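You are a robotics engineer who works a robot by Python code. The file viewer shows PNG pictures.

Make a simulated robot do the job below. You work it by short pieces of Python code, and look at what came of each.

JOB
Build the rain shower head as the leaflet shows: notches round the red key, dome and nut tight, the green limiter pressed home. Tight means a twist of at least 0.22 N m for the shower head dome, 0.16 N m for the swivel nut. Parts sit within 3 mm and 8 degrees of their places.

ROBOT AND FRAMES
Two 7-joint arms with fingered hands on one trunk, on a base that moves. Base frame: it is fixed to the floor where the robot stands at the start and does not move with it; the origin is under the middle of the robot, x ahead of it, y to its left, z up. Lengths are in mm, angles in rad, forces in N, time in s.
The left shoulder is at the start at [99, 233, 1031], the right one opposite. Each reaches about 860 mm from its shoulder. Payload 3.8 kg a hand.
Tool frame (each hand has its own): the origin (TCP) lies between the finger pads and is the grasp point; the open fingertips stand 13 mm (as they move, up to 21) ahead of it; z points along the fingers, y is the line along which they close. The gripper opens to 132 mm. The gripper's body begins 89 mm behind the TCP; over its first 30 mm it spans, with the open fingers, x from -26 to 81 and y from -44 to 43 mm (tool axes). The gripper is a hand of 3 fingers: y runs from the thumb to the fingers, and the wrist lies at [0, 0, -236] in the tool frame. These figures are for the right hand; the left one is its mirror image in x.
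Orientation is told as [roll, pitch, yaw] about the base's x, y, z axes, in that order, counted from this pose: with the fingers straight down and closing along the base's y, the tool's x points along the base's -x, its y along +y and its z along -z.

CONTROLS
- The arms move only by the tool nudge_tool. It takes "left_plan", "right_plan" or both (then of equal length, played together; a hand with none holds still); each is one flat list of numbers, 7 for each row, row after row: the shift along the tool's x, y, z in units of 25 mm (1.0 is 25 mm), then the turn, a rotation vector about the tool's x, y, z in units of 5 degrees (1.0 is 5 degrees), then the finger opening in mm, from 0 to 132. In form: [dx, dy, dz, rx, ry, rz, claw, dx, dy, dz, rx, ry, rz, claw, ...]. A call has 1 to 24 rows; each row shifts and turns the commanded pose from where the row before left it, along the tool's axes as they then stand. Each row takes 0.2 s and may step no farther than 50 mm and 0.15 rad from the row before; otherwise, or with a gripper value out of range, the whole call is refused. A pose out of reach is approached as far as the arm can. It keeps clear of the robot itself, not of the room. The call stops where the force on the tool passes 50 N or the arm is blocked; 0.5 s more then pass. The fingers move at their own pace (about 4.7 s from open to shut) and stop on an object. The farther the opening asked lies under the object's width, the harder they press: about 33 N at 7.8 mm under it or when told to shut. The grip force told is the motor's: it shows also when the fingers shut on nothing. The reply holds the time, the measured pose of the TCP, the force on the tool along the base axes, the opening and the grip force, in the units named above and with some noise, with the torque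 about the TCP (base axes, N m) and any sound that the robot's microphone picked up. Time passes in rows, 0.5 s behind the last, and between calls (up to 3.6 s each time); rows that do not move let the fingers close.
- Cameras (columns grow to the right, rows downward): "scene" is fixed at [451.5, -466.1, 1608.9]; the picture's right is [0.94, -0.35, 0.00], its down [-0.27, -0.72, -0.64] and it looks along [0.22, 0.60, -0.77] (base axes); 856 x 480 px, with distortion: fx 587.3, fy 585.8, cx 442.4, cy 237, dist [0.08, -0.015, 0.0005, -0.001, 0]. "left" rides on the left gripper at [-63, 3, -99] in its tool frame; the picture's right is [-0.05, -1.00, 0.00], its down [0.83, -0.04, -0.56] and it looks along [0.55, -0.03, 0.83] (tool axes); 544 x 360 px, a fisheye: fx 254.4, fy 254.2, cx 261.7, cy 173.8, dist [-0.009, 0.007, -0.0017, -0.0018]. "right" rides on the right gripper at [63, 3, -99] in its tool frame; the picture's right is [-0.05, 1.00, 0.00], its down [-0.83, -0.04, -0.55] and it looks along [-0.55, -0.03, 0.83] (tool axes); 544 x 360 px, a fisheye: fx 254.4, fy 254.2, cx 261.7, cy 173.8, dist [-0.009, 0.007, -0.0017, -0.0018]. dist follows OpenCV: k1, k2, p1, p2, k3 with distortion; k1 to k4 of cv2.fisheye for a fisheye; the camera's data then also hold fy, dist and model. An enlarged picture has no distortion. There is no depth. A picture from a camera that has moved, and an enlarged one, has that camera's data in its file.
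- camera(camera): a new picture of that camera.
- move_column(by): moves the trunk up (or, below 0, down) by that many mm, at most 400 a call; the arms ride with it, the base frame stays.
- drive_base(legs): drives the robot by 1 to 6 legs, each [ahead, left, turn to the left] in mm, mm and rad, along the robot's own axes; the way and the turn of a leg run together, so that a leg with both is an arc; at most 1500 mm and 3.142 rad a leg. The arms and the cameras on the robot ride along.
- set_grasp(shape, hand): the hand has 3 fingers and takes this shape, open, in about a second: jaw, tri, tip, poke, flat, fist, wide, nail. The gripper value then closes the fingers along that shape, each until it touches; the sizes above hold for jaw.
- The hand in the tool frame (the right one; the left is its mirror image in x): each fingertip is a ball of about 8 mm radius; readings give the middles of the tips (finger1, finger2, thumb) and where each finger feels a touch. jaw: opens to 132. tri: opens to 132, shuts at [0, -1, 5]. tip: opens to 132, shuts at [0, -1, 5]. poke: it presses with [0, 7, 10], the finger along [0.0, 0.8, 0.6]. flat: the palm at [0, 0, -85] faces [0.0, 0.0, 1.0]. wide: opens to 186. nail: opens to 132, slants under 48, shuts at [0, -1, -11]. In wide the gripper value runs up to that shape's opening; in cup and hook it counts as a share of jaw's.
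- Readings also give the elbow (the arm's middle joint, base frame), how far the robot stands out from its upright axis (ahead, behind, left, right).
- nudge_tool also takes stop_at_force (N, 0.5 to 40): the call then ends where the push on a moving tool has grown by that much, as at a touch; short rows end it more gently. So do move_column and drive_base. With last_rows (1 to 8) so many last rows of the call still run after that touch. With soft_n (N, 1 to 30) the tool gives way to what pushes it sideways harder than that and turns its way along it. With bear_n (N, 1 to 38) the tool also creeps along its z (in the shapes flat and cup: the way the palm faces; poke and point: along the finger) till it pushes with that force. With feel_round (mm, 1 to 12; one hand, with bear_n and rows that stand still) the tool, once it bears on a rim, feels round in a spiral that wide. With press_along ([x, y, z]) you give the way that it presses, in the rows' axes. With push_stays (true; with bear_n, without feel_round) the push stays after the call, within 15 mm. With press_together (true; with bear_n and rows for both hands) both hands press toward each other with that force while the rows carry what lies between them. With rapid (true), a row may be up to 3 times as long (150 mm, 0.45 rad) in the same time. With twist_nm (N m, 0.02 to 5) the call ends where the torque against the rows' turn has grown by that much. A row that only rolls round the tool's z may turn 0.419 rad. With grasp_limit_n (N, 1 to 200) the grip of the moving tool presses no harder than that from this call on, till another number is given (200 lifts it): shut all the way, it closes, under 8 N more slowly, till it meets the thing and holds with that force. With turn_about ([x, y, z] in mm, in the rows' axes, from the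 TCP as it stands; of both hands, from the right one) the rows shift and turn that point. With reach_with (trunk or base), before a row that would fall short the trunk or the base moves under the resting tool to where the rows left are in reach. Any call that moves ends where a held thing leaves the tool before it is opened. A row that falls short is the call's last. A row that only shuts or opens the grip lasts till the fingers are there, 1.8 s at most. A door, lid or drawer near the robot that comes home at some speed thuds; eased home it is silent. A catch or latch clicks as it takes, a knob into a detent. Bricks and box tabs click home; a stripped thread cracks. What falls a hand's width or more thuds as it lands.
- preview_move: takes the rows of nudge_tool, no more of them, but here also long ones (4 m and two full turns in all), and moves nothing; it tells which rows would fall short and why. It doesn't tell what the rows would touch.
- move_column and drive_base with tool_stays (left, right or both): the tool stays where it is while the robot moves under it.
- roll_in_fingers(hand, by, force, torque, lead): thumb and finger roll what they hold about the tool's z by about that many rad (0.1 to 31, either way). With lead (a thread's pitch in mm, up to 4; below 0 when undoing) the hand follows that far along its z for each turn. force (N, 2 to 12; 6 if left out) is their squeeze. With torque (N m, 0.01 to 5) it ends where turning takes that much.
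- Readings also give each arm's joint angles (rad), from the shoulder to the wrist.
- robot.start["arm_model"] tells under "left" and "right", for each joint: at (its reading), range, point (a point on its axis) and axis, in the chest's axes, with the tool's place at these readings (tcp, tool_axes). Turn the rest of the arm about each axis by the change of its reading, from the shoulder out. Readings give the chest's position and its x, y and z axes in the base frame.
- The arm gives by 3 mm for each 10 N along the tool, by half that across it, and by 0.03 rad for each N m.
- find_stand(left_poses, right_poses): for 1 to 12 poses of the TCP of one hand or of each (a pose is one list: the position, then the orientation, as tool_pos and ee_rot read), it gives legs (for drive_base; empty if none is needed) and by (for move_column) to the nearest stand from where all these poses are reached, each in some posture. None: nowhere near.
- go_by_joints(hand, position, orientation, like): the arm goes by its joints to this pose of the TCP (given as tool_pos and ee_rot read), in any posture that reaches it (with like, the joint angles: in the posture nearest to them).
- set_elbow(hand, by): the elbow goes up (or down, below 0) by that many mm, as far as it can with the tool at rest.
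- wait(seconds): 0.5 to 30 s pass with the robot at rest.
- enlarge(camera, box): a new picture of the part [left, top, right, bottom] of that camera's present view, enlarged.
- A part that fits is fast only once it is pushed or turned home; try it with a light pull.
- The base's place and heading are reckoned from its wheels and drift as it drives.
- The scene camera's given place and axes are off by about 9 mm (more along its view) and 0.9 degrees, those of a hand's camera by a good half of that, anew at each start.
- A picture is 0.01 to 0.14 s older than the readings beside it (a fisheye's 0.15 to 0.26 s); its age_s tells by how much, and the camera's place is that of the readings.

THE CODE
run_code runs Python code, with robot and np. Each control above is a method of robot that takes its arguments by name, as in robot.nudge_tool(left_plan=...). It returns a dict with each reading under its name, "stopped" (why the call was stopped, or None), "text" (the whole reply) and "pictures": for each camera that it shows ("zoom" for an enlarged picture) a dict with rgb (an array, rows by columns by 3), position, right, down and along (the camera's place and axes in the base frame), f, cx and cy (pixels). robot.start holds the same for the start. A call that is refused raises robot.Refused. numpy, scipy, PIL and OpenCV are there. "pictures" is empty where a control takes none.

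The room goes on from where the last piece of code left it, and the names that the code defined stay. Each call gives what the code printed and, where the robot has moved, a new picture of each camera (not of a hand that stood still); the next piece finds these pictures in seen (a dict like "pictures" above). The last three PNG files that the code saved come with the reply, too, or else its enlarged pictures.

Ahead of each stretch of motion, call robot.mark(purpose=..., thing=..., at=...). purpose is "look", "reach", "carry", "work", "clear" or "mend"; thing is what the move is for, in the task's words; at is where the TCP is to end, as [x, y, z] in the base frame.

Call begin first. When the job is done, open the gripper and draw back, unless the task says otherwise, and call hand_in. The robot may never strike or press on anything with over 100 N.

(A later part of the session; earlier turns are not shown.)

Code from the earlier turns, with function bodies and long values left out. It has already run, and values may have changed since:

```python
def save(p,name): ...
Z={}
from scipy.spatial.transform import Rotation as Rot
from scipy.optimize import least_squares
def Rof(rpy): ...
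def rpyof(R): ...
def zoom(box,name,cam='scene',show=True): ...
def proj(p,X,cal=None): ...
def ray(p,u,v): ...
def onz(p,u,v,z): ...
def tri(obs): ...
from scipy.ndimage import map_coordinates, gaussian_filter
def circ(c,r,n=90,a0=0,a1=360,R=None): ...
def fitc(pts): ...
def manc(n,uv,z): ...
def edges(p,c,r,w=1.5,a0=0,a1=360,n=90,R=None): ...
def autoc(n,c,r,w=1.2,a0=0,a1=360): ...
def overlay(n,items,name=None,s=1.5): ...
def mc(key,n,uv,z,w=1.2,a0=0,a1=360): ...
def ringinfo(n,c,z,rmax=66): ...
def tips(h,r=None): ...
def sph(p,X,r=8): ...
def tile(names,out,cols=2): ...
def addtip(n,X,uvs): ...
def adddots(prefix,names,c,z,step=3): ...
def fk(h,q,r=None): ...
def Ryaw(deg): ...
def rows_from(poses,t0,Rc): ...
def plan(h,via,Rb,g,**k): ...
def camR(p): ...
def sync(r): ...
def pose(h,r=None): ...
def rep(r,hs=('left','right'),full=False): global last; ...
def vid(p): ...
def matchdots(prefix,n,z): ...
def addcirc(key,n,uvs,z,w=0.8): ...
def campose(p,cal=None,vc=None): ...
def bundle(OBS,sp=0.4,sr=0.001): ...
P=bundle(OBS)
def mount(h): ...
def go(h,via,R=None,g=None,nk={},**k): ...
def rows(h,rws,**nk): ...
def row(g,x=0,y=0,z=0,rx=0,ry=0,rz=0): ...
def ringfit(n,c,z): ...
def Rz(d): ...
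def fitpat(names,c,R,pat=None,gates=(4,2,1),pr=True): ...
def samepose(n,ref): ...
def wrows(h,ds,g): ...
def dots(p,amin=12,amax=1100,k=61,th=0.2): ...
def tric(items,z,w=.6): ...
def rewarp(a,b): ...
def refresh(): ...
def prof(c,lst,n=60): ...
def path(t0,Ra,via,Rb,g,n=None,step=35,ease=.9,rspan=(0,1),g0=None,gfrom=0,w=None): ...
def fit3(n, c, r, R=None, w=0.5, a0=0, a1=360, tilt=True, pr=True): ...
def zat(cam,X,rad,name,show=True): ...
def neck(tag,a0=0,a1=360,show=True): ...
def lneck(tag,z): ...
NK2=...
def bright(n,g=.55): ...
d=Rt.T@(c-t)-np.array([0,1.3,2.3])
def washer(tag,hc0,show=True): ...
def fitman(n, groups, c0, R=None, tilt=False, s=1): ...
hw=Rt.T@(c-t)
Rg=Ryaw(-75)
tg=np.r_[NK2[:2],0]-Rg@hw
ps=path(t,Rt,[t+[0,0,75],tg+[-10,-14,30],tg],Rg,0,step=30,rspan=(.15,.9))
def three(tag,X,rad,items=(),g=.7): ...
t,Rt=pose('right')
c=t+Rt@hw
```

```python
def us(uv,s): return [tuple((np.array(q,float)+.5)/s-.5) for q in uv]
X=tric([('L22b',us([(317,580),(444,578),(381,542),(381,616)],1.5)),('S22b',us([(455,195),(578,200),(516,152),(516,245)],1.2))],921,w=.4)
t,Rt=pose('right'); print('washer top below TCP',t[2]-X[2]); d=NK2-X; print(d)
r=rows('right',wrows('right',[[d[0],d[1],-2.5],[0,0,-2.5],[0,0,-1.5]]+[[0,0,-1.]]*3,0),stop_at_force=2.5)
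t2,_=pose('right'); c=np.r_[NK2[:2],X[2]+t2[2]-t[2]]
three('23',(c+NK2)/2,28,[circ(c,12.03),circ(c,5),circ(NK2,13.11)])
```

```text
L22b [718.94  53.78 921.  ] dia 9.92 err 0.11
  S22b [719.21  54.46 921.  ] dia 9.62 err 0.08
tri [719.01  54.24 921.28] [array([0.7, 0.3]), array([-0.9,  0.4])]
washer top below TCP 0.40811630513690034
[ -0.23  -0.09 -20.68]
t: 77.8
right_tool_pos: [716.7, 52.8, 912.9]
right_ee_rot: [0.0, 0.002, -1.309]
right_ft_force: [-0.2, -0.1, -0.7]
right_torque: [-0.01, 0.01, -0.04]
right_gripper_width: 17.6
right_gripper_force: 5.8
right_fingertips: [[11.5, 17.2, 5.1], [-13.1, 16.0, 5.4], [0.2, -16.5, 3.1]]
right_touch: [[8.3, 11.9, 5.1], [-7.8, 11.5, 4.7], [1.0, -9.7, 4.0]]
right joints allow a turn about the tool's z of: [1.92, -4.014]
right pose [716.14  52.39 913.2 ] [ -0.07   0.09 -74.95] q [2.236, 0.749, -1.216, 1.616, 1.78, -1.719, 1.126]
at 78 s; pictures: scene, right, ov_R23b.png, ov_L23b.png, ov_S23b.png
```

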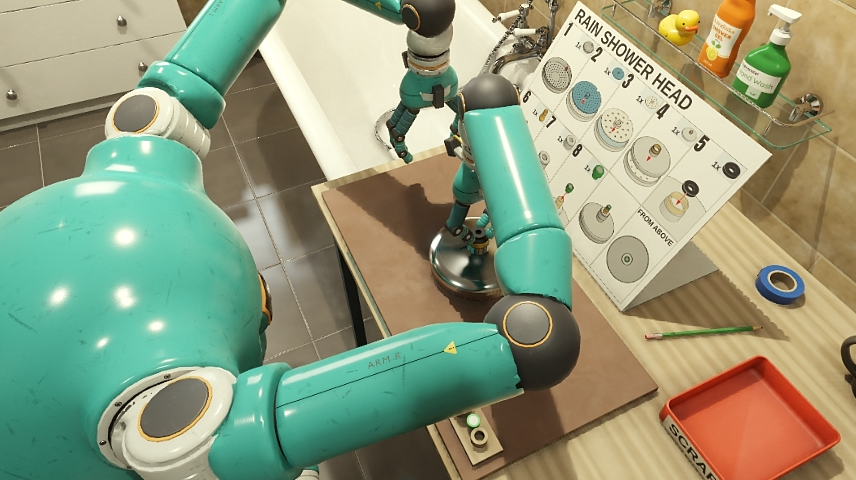

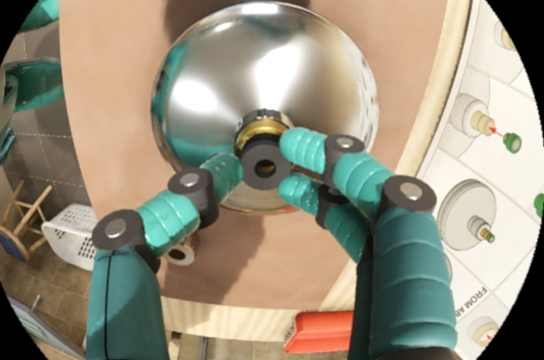

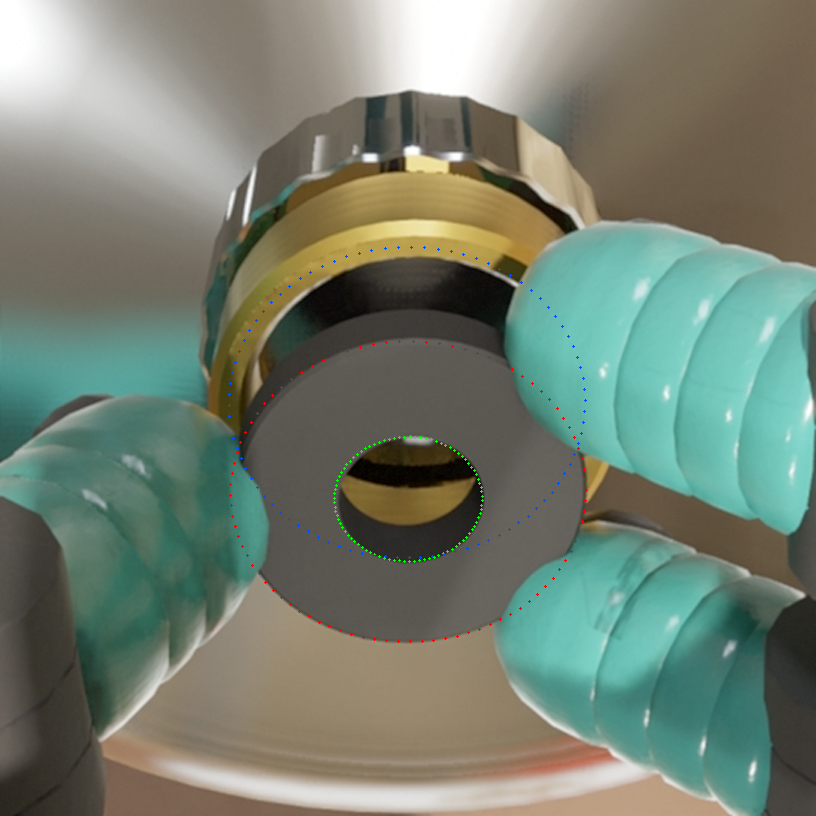

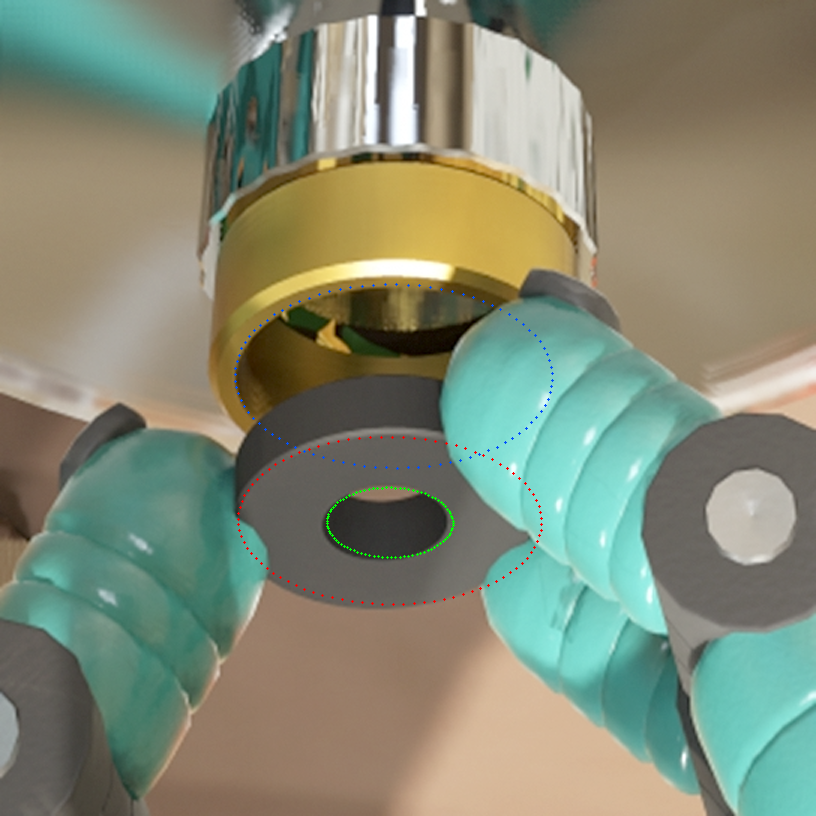

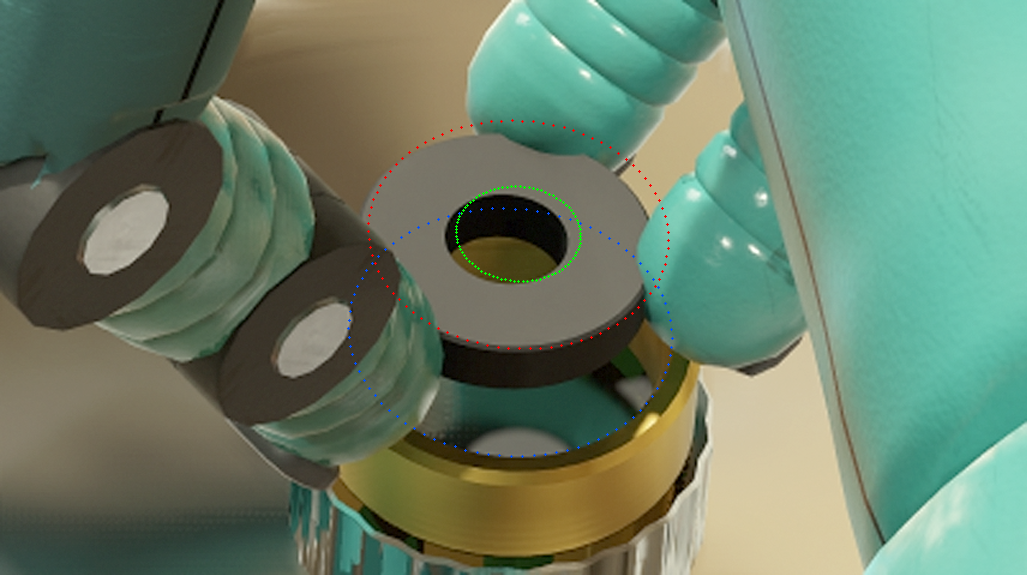

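```python
X=tric([('L23b',us([(322,522),(448,521),(385,485),(385,559)],1.5)),('S23b',us([(445,236),(568,240),(506,193),(506,285)],1.2))],912.3,w=.4)
d=NK2-X; print(d); t,_=pose('right')
r=rows('right',wrows('right',[[d[0],d[1],-.9],[0,0,-.8],[0,0,-.7],[0,0,0]],0),stop_at_force=2.5)
c=np.r_[NK2[:2],X[2]-2.6]
three('24',(c+NK2)/2,28,[circ(c,12.03),circ(c,5),circ(NK2,13.11)])
```

```text
L23b [718.38  53.12 912.3 ] dia 10.24 err 0.16
  S23b [717.83  54.36 912.3 ] dia 9.63 err 0.08
tri [718.02  54.08 912.73] [array([-2.6, -1.1]), array([ 3.2, -1.3])]
[  0.75   0.07 -12.13]
t: 79.1
right_tool_pos: [719.8, 54.1, 911.7]
right_ee_rot: [0.0, 0.0, -1.309]
right_ft_force: [0.9, 0.2, 0.7]
right_torque: [0.0, -0.03, 0.02]
right_gripper_width: 17.7
right_gripper_force: 5.8
right_fingertips: [[11.5, 17.2, 5.1], [-13.1, 16.0, 5.4], [0.2, -16.5, 3.1]]
right_touch: [[8.3, 11.9, 5.1], [-6.4, 12.0, 7.3], [0.7, -8.9, 4.7]]
right joints allow a turn about the tool's z of: [1.92, -4.014]
stopped in row 4 (right hand): the force on the tool changed by as much as was asked; the commanded pose now lies on the row's line, as far along as the tool got
right pose [719.87  52.64 910.75] [ -0.06   0.05 -74.92] q [2.232, 0.745, -1.22, 1.609, 1.775, -1.717, 1.122]
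at 79 s; pictures: scene, ov_R24b.png, ov_L24b.png, ov_S24b.png
```

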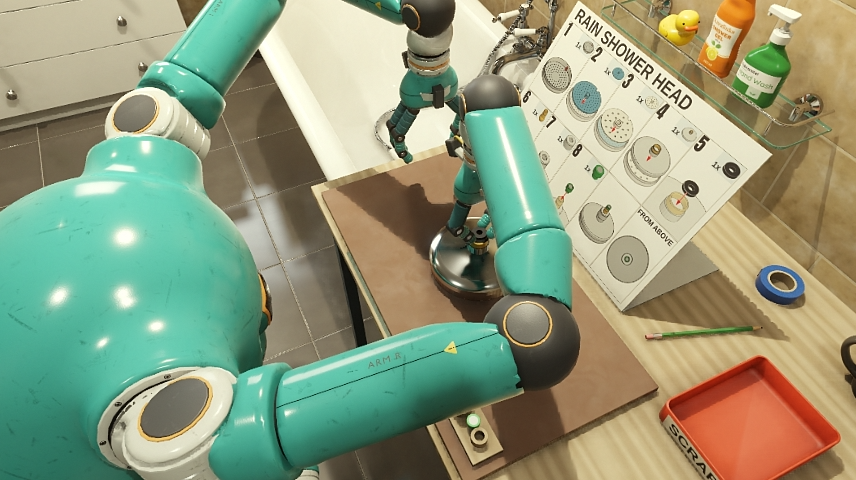

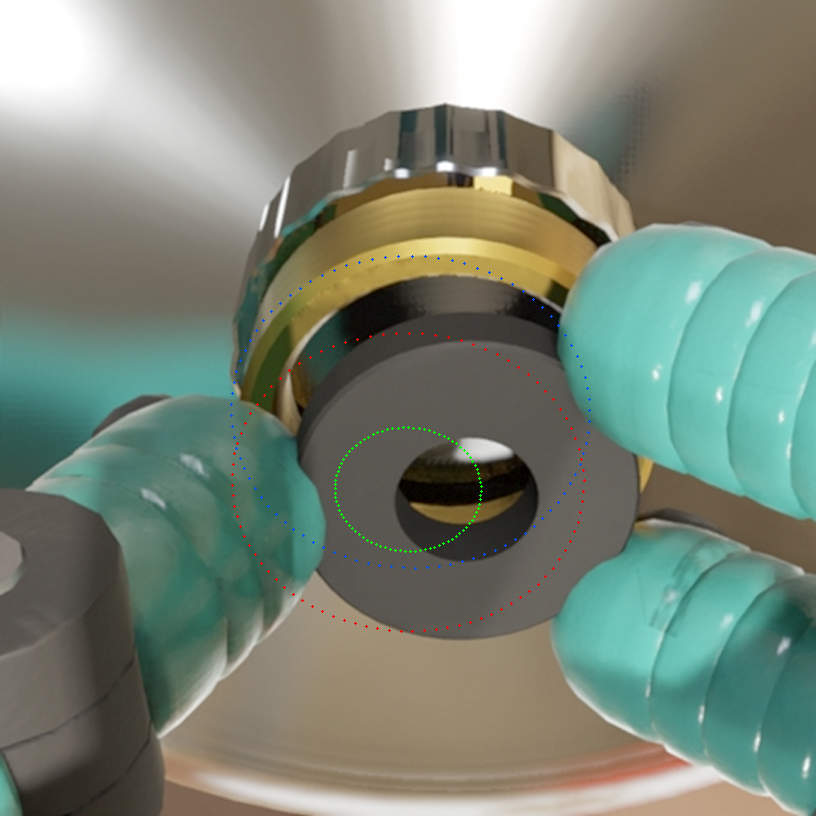

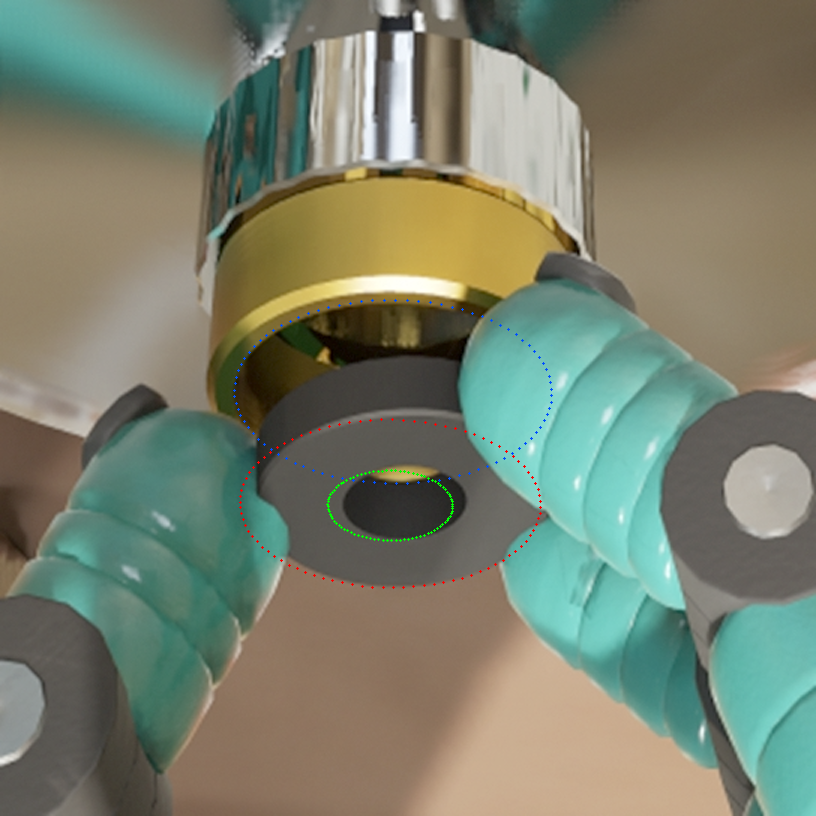

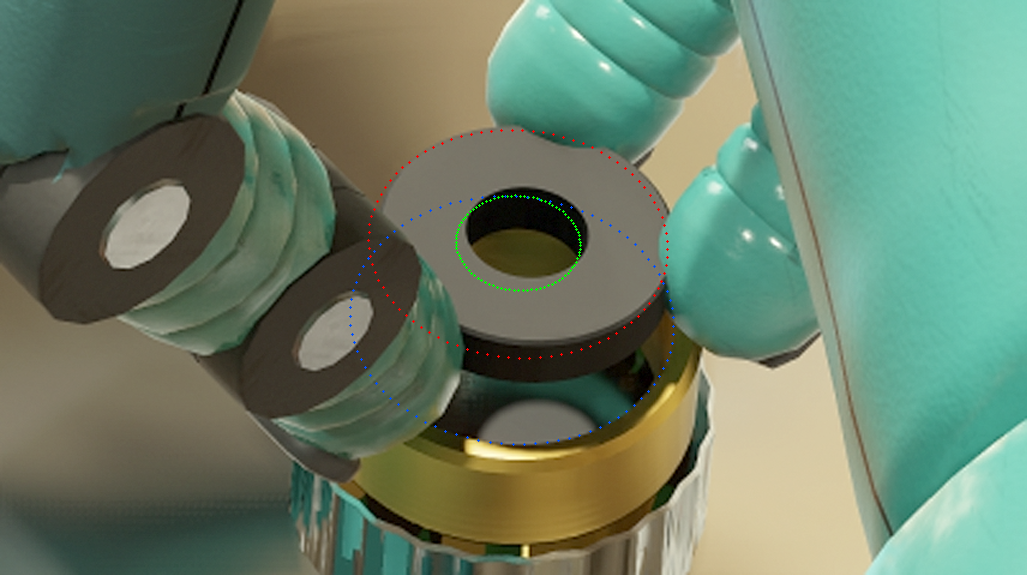

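```python
def wtri(tag,X0):
    o=[]
    for k in 'LS':
        n=k+tag+'b'; best=None
        # the dark hole: search the offset with the strongest edge, then refine
        img=gaussian_filter(Z[n]['rgb'].astype(float),(1,1,0))
        for dx in np.arange(-2.5,2.6,.1):
            for dy in np.arange(-2.5,2.6,.1):
                c=X0+[dx,dy,0]; a=proj(Z[n],circ(c,4.6,48)); b=proj(Z[n],circ(c,5.3,48))
                sc=np.minimum(np.linalg.norm(img[a[:,1].round().astype(int),a[:,0].round().astype(int)]-img[b[:,1].round().astype(int),b[:,0].round().astype(int)],axis=1),60).mean()
                if best is None or sc>best[0]: best=(sc,c)
        c,rr,e=autoc(n,best[1],4.95,.45); uv=proj(Z[n],c); o.append((n,*uv)); print(n,c,rr,e)
    X=tri(o); print('tri',X,'off',X-NK2); return X
X=wtri('24',c+[1,.5,.4])
d=(NK2-X)*.7
r=rows('right',wrows('right',[[d[0],d[1],0],[0,0,0]],0))
c=np.r_[NK2[:2],X[2]]
three('25',(c+NK2)/2,28,[circ(c,12.03),circ(c,5),circ(NK2,13.11)]); X=wtri('25',c)
```

```text
L24b [719.83  55.34 910.53] 5.012374203178651 0.13719890270291923
S24b [719.74  54.62 910.53] 4.839810211892251 0.06399300565725552
tri [719.85  54.84 910.24] off [1.08 0.69 9.64]
t: 79.6
right_tool_pos: [717.7, 52.9, 910.8]
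right_ee_rot: [0.0, 0.0, -1.309]
right_ft_force: [0.4, 0.3, -0.2]
right_torque: [-0.01, -0.03, 0.02]
right_gripper_width: 17.7
right_gripper_force: 5.7
right_fingertips: [[11.5, 17.2, 5.1], [-13.1, 16.0, 5.4], [0.2, -16.5, 3.1]]
right_touch: [[7.3, 12.4, 6.2], [-6.6, 11.8, 6.9], [0.9, -9.9, 4.3]]
right joints allow a turn about the tool's z of: [1.92, -4.014]
right pose [717.92  51.35 911.51] [  0.04  -0.01 -75.03] q [2.232, 0.749, -1.218, 1.613, 1.777, -1.717, 1.122]
L25b [719.97  54.91 910.24] 5.032927640063447 0.1556802058956399
S25b [719.72  54.21 910.24] 4.8427921810992824 0.08674624497329919
tri [719.92  54.44 909.94] off [1.15 0.29 9.34]
at 80 s; pictures: scene, ov_R25b.png, ov_L25b.png, ov_S25b.png
```

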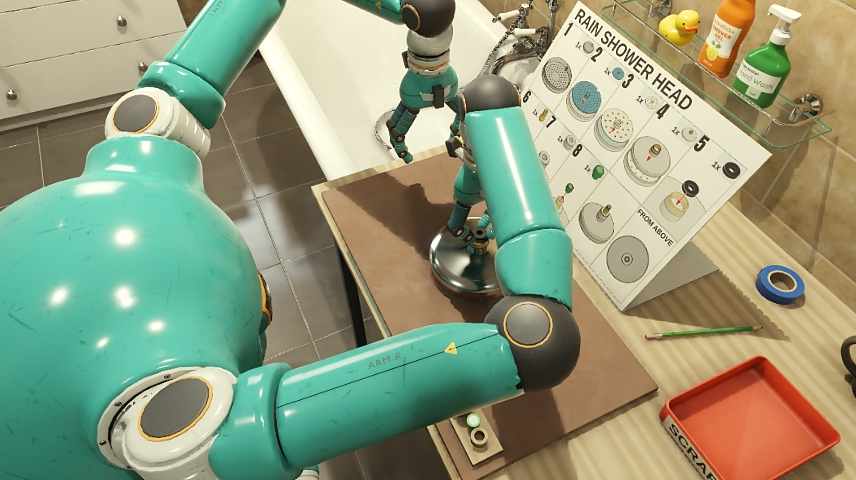

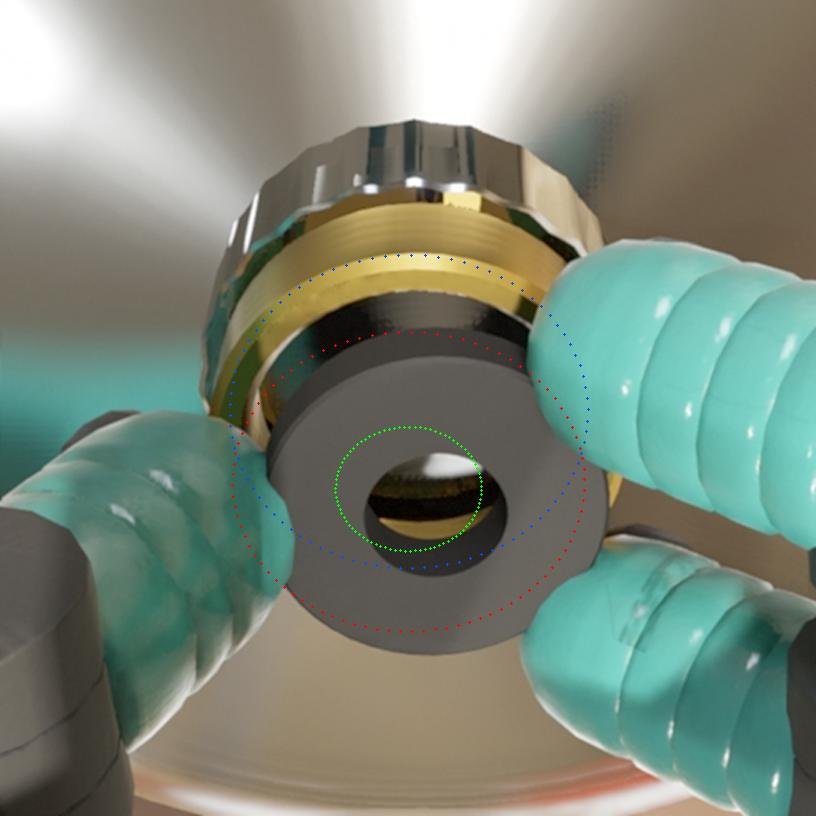

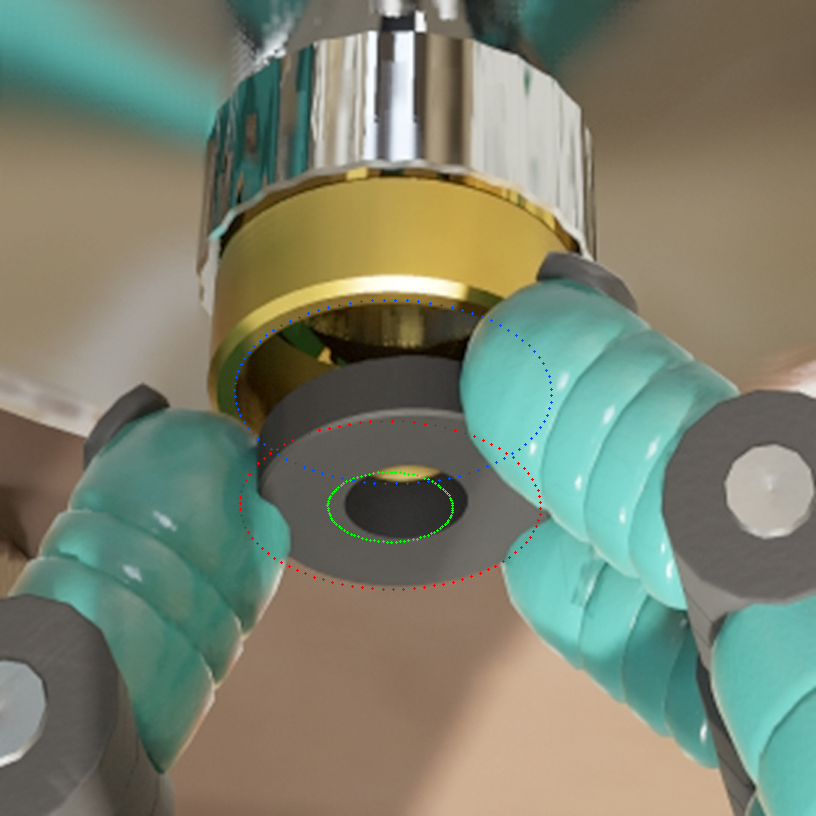

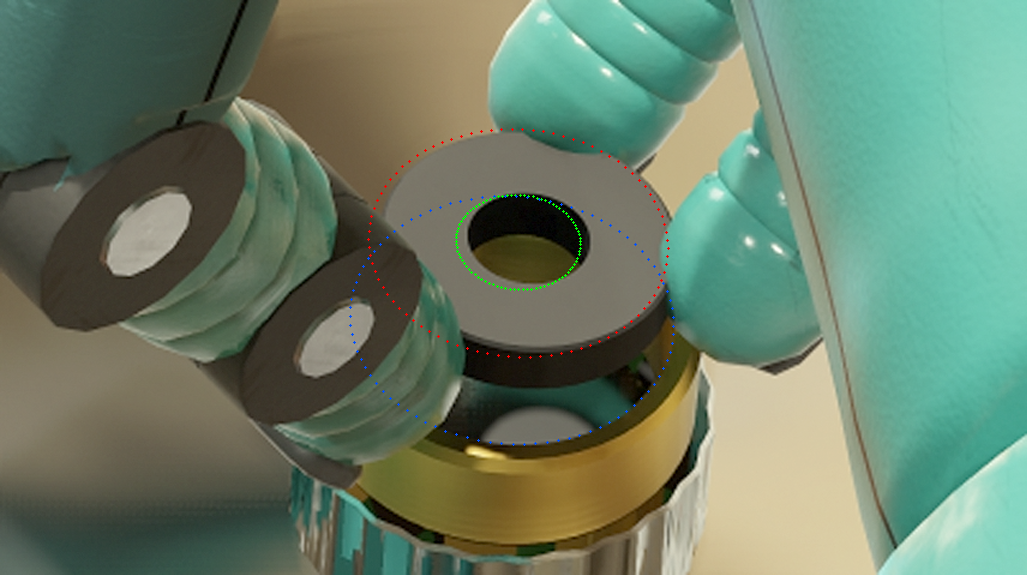

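```python
r=rows('right',wrows('right',[[-1.1,-.2,.4],[0,0,0]],0))
three('26',(c+NK2)/2,28,[circ(c,12.03),circ(c,5),circ(NK2,13.11)]); X=wtri('26',c)
```

```text
t: 80.2
right_tool_pos: [717.3, 52.9, 910.9]
right_ee_rot: [0.0, 0.0, -1.309]
right_ft_force: [2.0, -0.8, 0.3]
right_torque: [-0.07, -0.04, 0.01]
right_gripper_width: 17.3
right_gripper_force: 6.1
right_fingertips: [[11.5, 17.2, 5.1], [-13.1, 16.0, 5.4], [0.2, -16.5, 3.1]]
right_touch: [[8.1, 11.9, 5.3], [-6.0, 13.1, 8.7], [1.1, -8.8, 4.2]]
right joints allow a turn about the tool's z of: [1.92, -4.014]
right pose [717.47  51.29 911.62] [  0.05  -0.04 -75.08] q [2.232, 0.749, -1.218, 1.614, 1.777, -1.717, 1.126]
L26b [719.6   54.1  910.24] 5.008680687633957 0.1613852120425432
S26b [719.55  54.3  910.24] 4.840730197335019 0.08903856413260236
tri [719.56  54.25 910.31] off [0.78 0.1  9.72]
at 80 s; pictures: scene, ov_R26b.png, ov_L26b.png, ov_S26b.png
```

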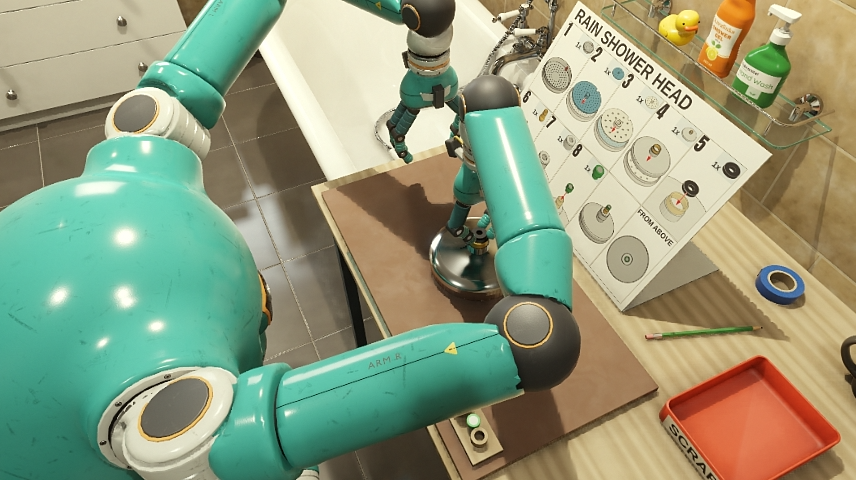

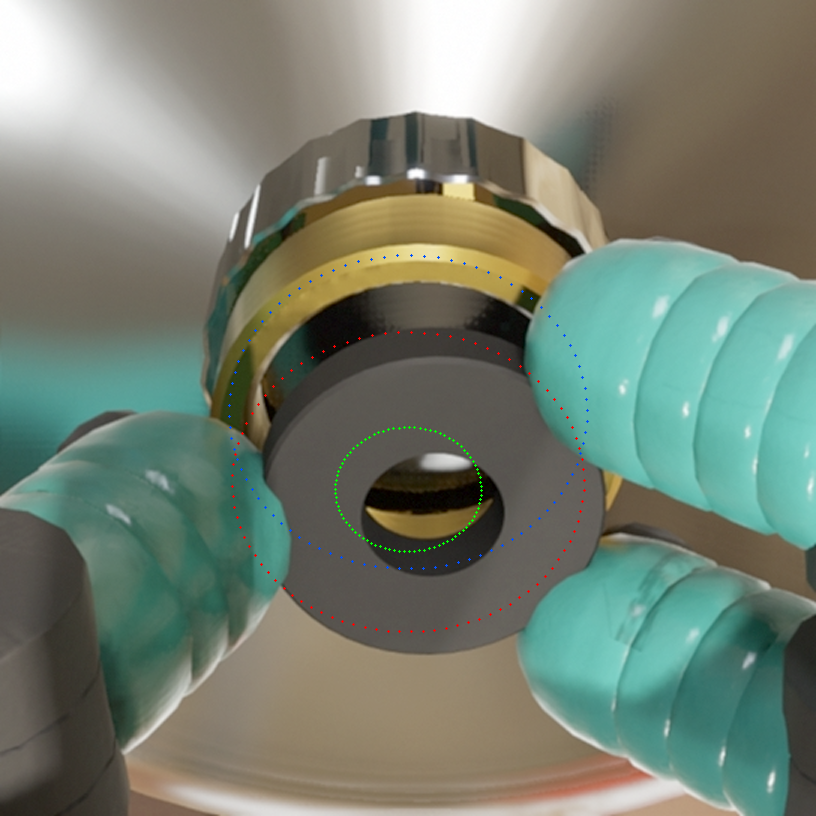

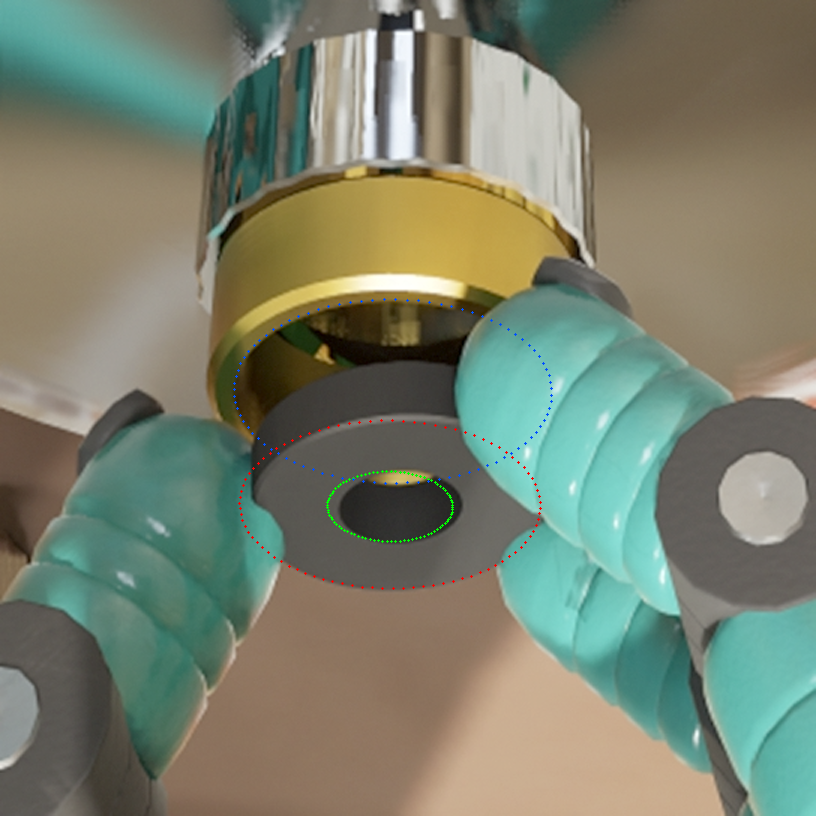

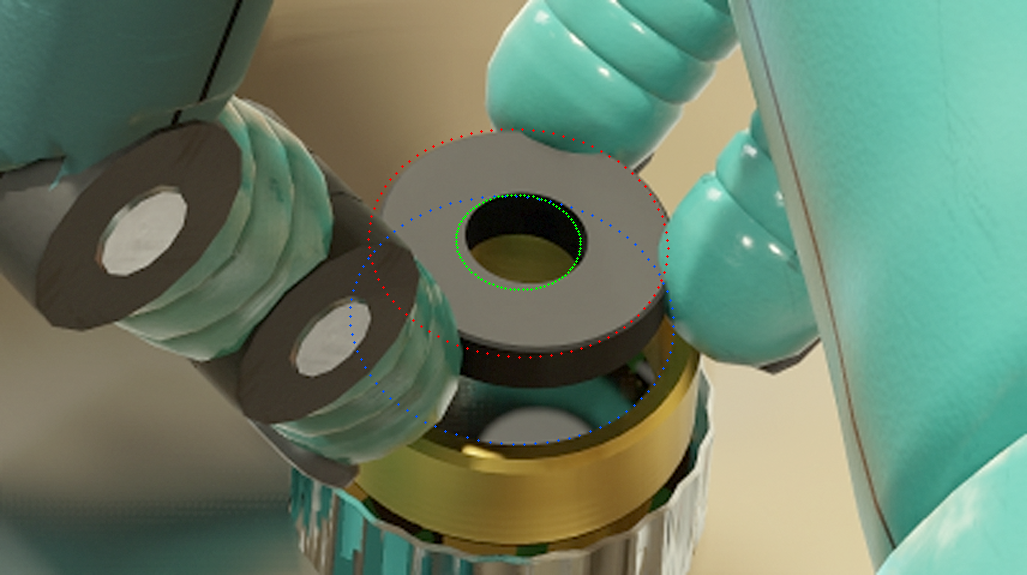

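```python
r=rows('right',[row(25)])
c=NK2-[0,0,6.5]
three('27',NK2,28,[circ(c,12.03),circ(c,5),circ(NK2,13.11)])
```

```text
t: 81.2
right_tool_pos: [715.8, 51.4, 911.2]
right_ee_rot: [0.0, 0.002, -1.309]
right_ft_force: [1.2, 0.0, 0.7]
right_mean force: [0.59, -0.3, 0.4]
right_torque: [0.02, 0.02, 0.01]
right_gripper_width: 24.0
right_gripper_force: 0.1
right_fingertips: [[12.2, 20.7, 5.3], [-12.3, 20.0, 5.0], [-0.1, -21.4, 3.7]]
right joints allow a turn about the tool's z of: [1.92, -4.014]
right pose [716.32  51.6  910.89] [  0.03   0.09 -75.01] q [2.232, 0.75, -1.216, 1.62, 1.778, -1.717, 1.127]
at 81 s; pictures: scene, right, ov_R27b.png, ov_L27b.png, ov_S27b.png
```

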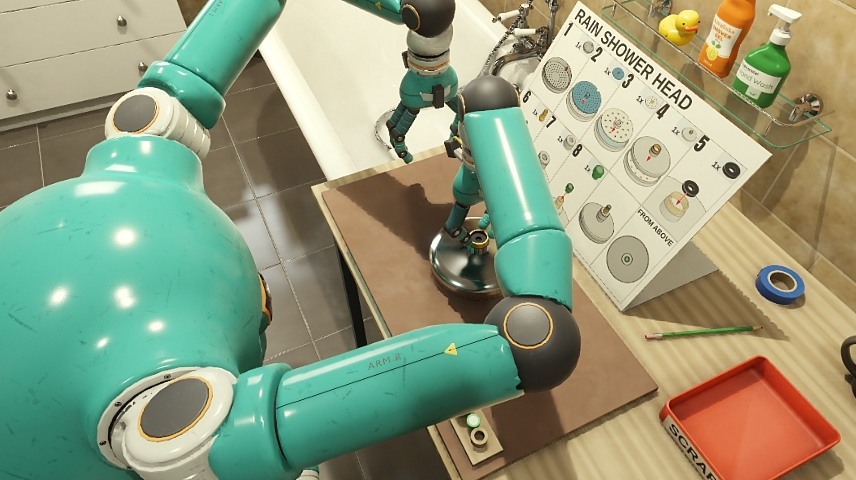

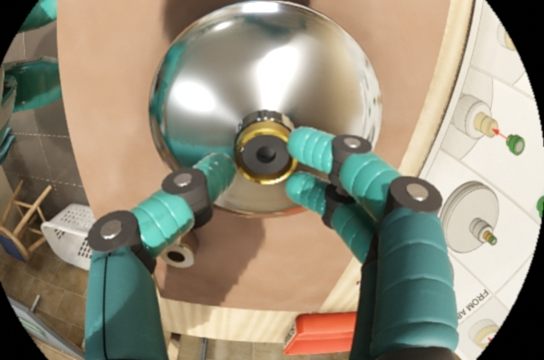

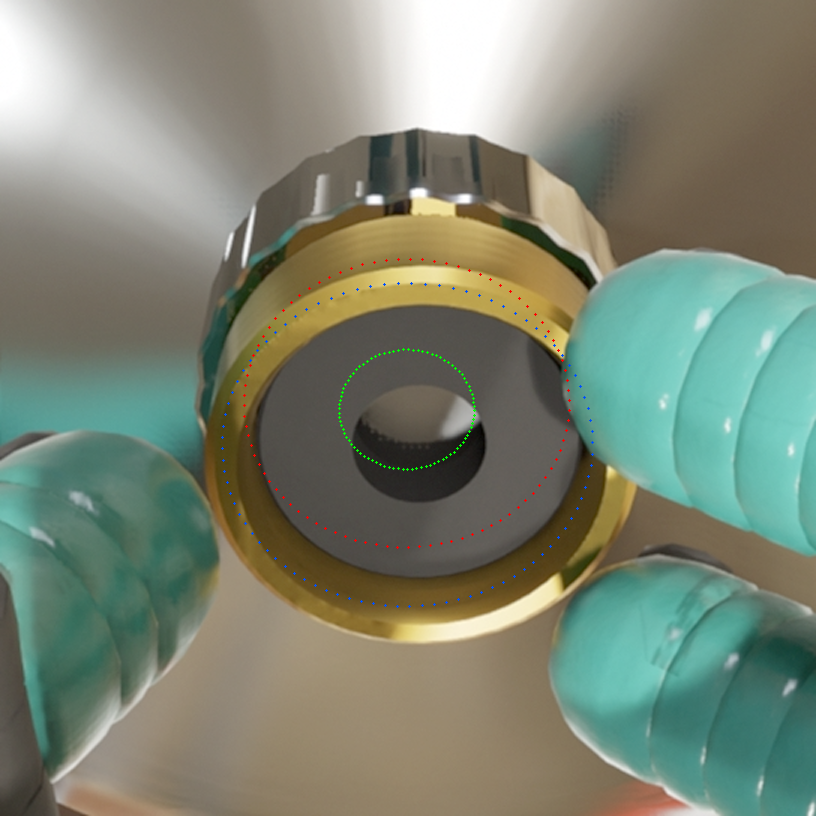

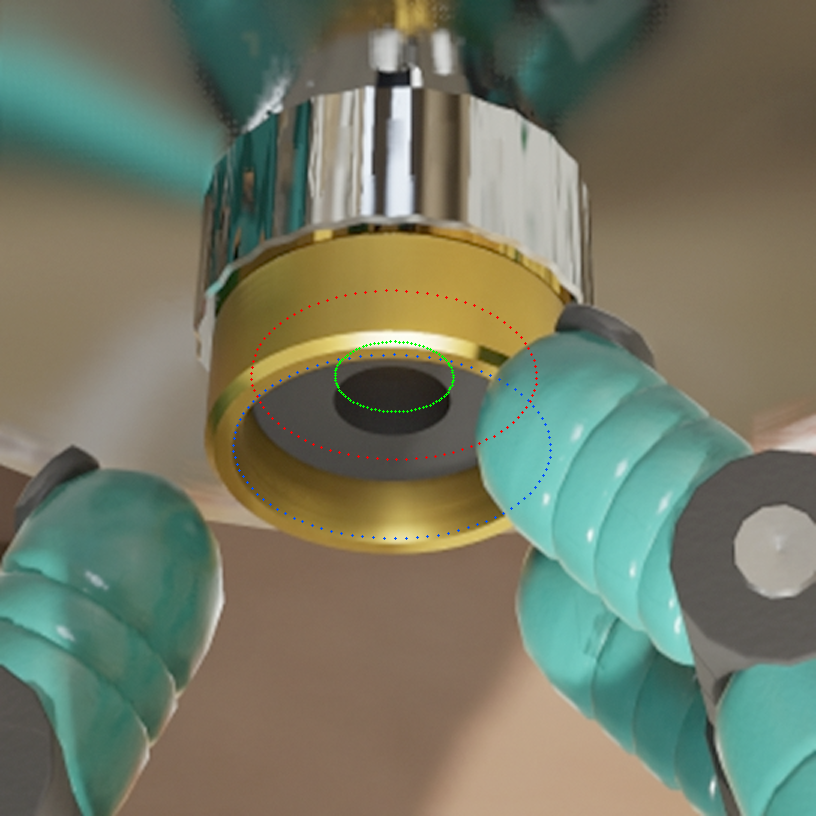

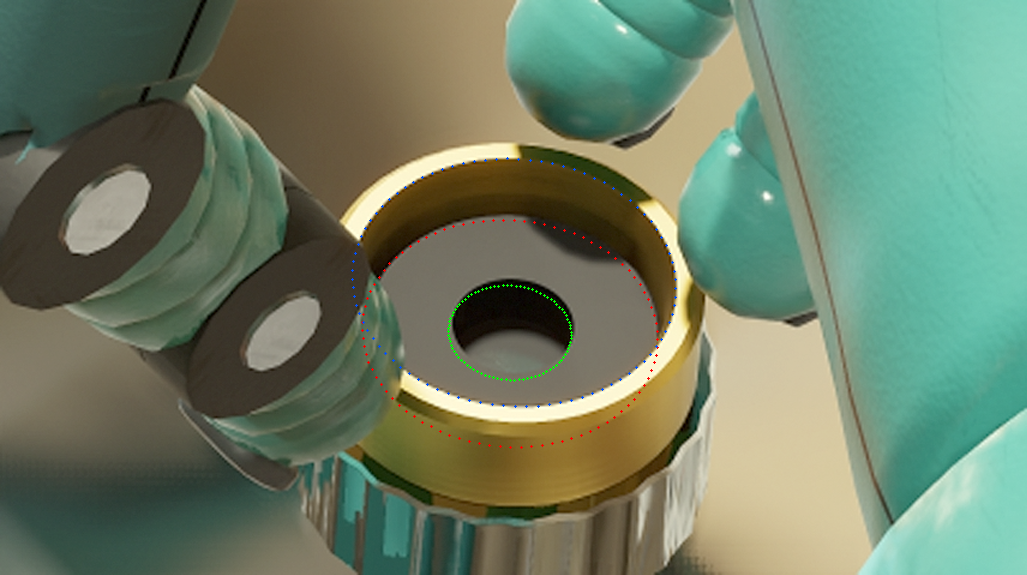

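```python
Xw=wtri('27',NK2-[0,0,5])
ST=P['stem'].copy()
t,Rt=pose('right'); Rg=Ryaw(-70); tg=np.r_[ST[:2],897]-Rg@[0.3,3.0,0]
robot.mark(purpose='reach',thing='brass swivel ball',at=[float(tg[0]),float(tg[1]),881.5])
ps=path(t,Rt,[t+[0,0,40],tg+[8,12,45],tg],Rg,32,step=36,rspan=(.15,.9)); ps.append(ps[-1])
r=rep(robot.nudge_tool(right_plan=rows_from(ps,t,Rt)),('right',))
zat('right',ST-[0,0,12],32,'R28',False); overlay('R28',prof(ST,[(6.7,883.8),(8.9,883),(8.9,871),(12,853)]),s=1.6)
zat('right',P['lim']-[0,0,8],32,'R28g')
zat('scene',NK2,28,'S28n')
```

```text
L27b [718.7   53.06 895.59] 4.940469919772759 0.019042854639408358
S27b [718.74  53.62 895.59] 4.950055211656857 0.020625104814680384
tri [718.66  53.44 895.83] off [-0.11 -0.71 -4.76]
t: 83.7
right_tool_pos: [598.7, -164.7, 898.8]
right_ee_rot: [0.003, 0.005, -1.225]
right_ft_force: [0.2, 0.1, -0.4]
right_torque: [-0.01, 0.02, 0.0]
right_gripper_width: 31.2
right_gripper_force: 0.0
right_fingertips: [[12.2, 24.1, 6.1], [-12.9, 23.9, 5.7], [0.1, -25.2, 3.8]]
right joints allow a turn about the tool's z of: [2.094, -4.014]
right pose [ 596.86 -166.5   897.72] [  0.07   0.17 -70.16] q [1.984, 1.546, -1.021, 2.346, 1.939, -1.655, 0.96]
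at 84 s; pictures: scene, right, ov_R28.png, R28g.png, S28n.png
```

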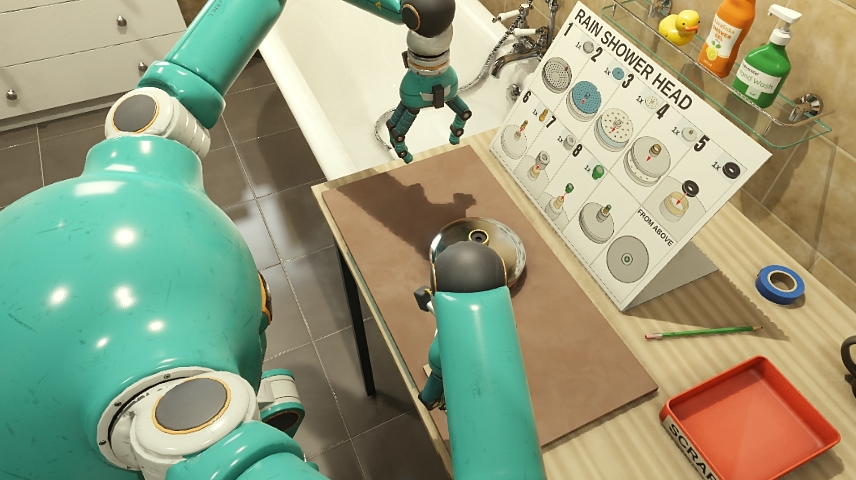

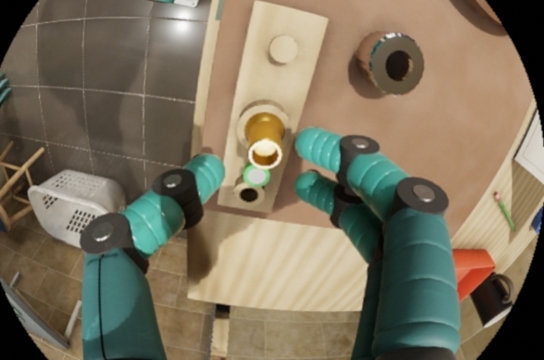

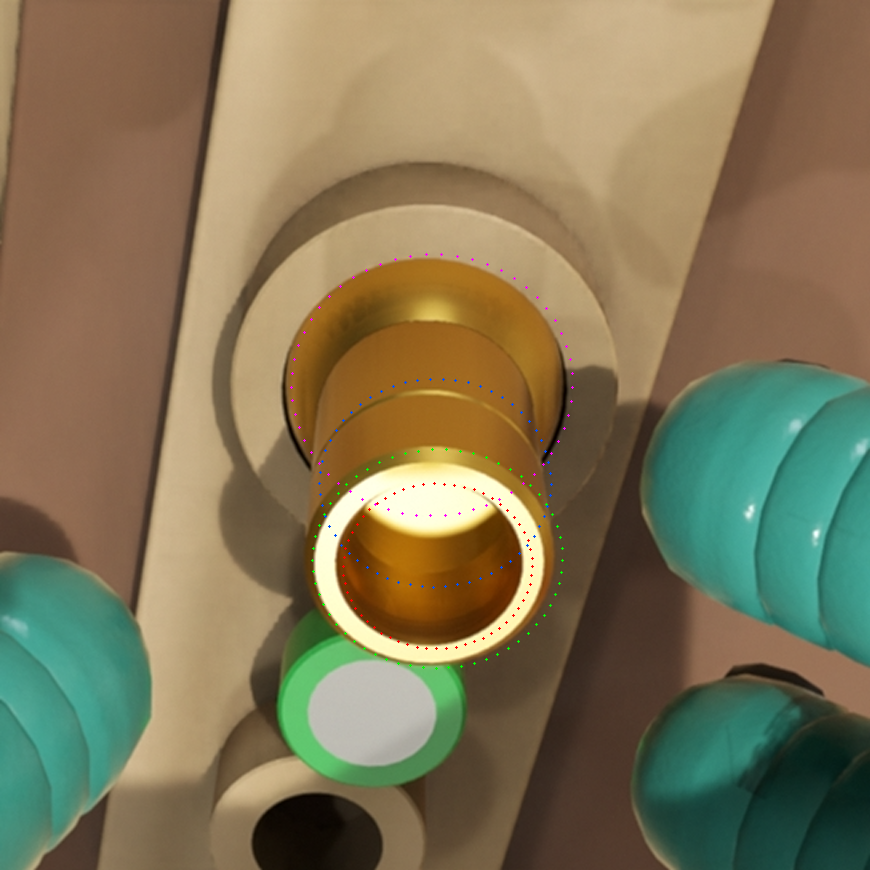

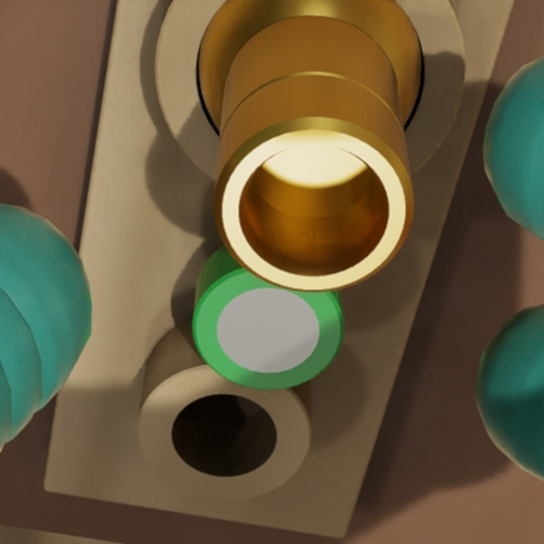

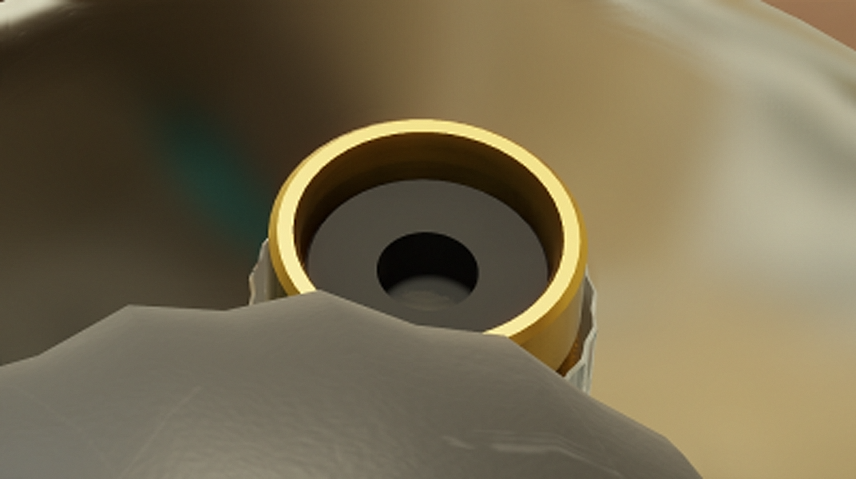

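```python
print(autoc('c0',ST,6.7,.6))
c,rr,e=autoc('R28',ST,6.7,1.0); print(c,rr,e); RB=6.68
t,Rt=pose('right'); d=Rt.T@(c-t); print(d); d=d-np.array([0.5,3.0,-0.8])
r=rows('right',[row(32,d[0]*.7,d[1]*.7,d[2]*.45),row(28,d[0]*.3,d[1]*.3,d[2]*.4),row(22,0,0,d[2]*.15),row(0),row(0)],grasp_limit_n=10)
def stem(tag,h0,w=1.2):
    t,Rt=pose('right'); c=t+Rt@h0; zat('right',c-[0,0,8],30,tag,False); c,rr,e=autoc(tag,c,RB,w); c,R=fit3(tag,c,RB,w=.4)
    overlay(tag,[circ(c,RB,R=R),circ(c-R[:,2]*30.8,12,R=R)],s=1.5); print('in hand',Rt.T@(c-t),np.degrees(Rt.T@R[:,2])[:2]); return Rt.T@(c-t),R
hs,R=stem('R29',np.array([0.5,3.0,-0.8]))
```

```text
(array([ 600.65, -164.42,  883.82]), np.float64(6.749043571079478), np.float64(0.024390977186583118))
[ 599.9  -164.84  883.82] 6.64951328009519 0.014013923766067027
[ 0.48  3.41 13.9 ]
t: 86.0
right_tool_pos: [597.9, -166.1, 883.5]
right_ee_rot: [0.003, 0.005, -1.225]
right_ft_force: [0.1, -0.6, -0.3]
right_mean force: [0.07, 0.15, 0.2]
right_torque: [0.02, 0.0, 0.02]
right_gripper_width: 8.1
right_gripper_force: 7.2
right_fingertips: [[12.2, 13.2, 5.9], [-12.3, 12.8, 5.1], [0.3, -12.0, 4.3]]
right_touch: [[7.7, 9.2, 5.3], [-6.5, 8.9, 4.5], [0.0, -4.9, 4.0]]
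right joints allow a turn about the tool's z of: [2.094, -4.014]
right pose [ 598.   -166.16  883.16] [  0.25   0.22 -70.25] q [1.951, 1.545, -1.035, 2.361, 1.899, -1.627, 0.965]
['R29'] [ 601.88 -164.26  885.18] normal [0.61 1.01] err 0.001 121
in hand [ 0.49  4.3  -2.  ] [0.96 1.17]
at 86 s; pictures: scene, right, ov_R29.png
```

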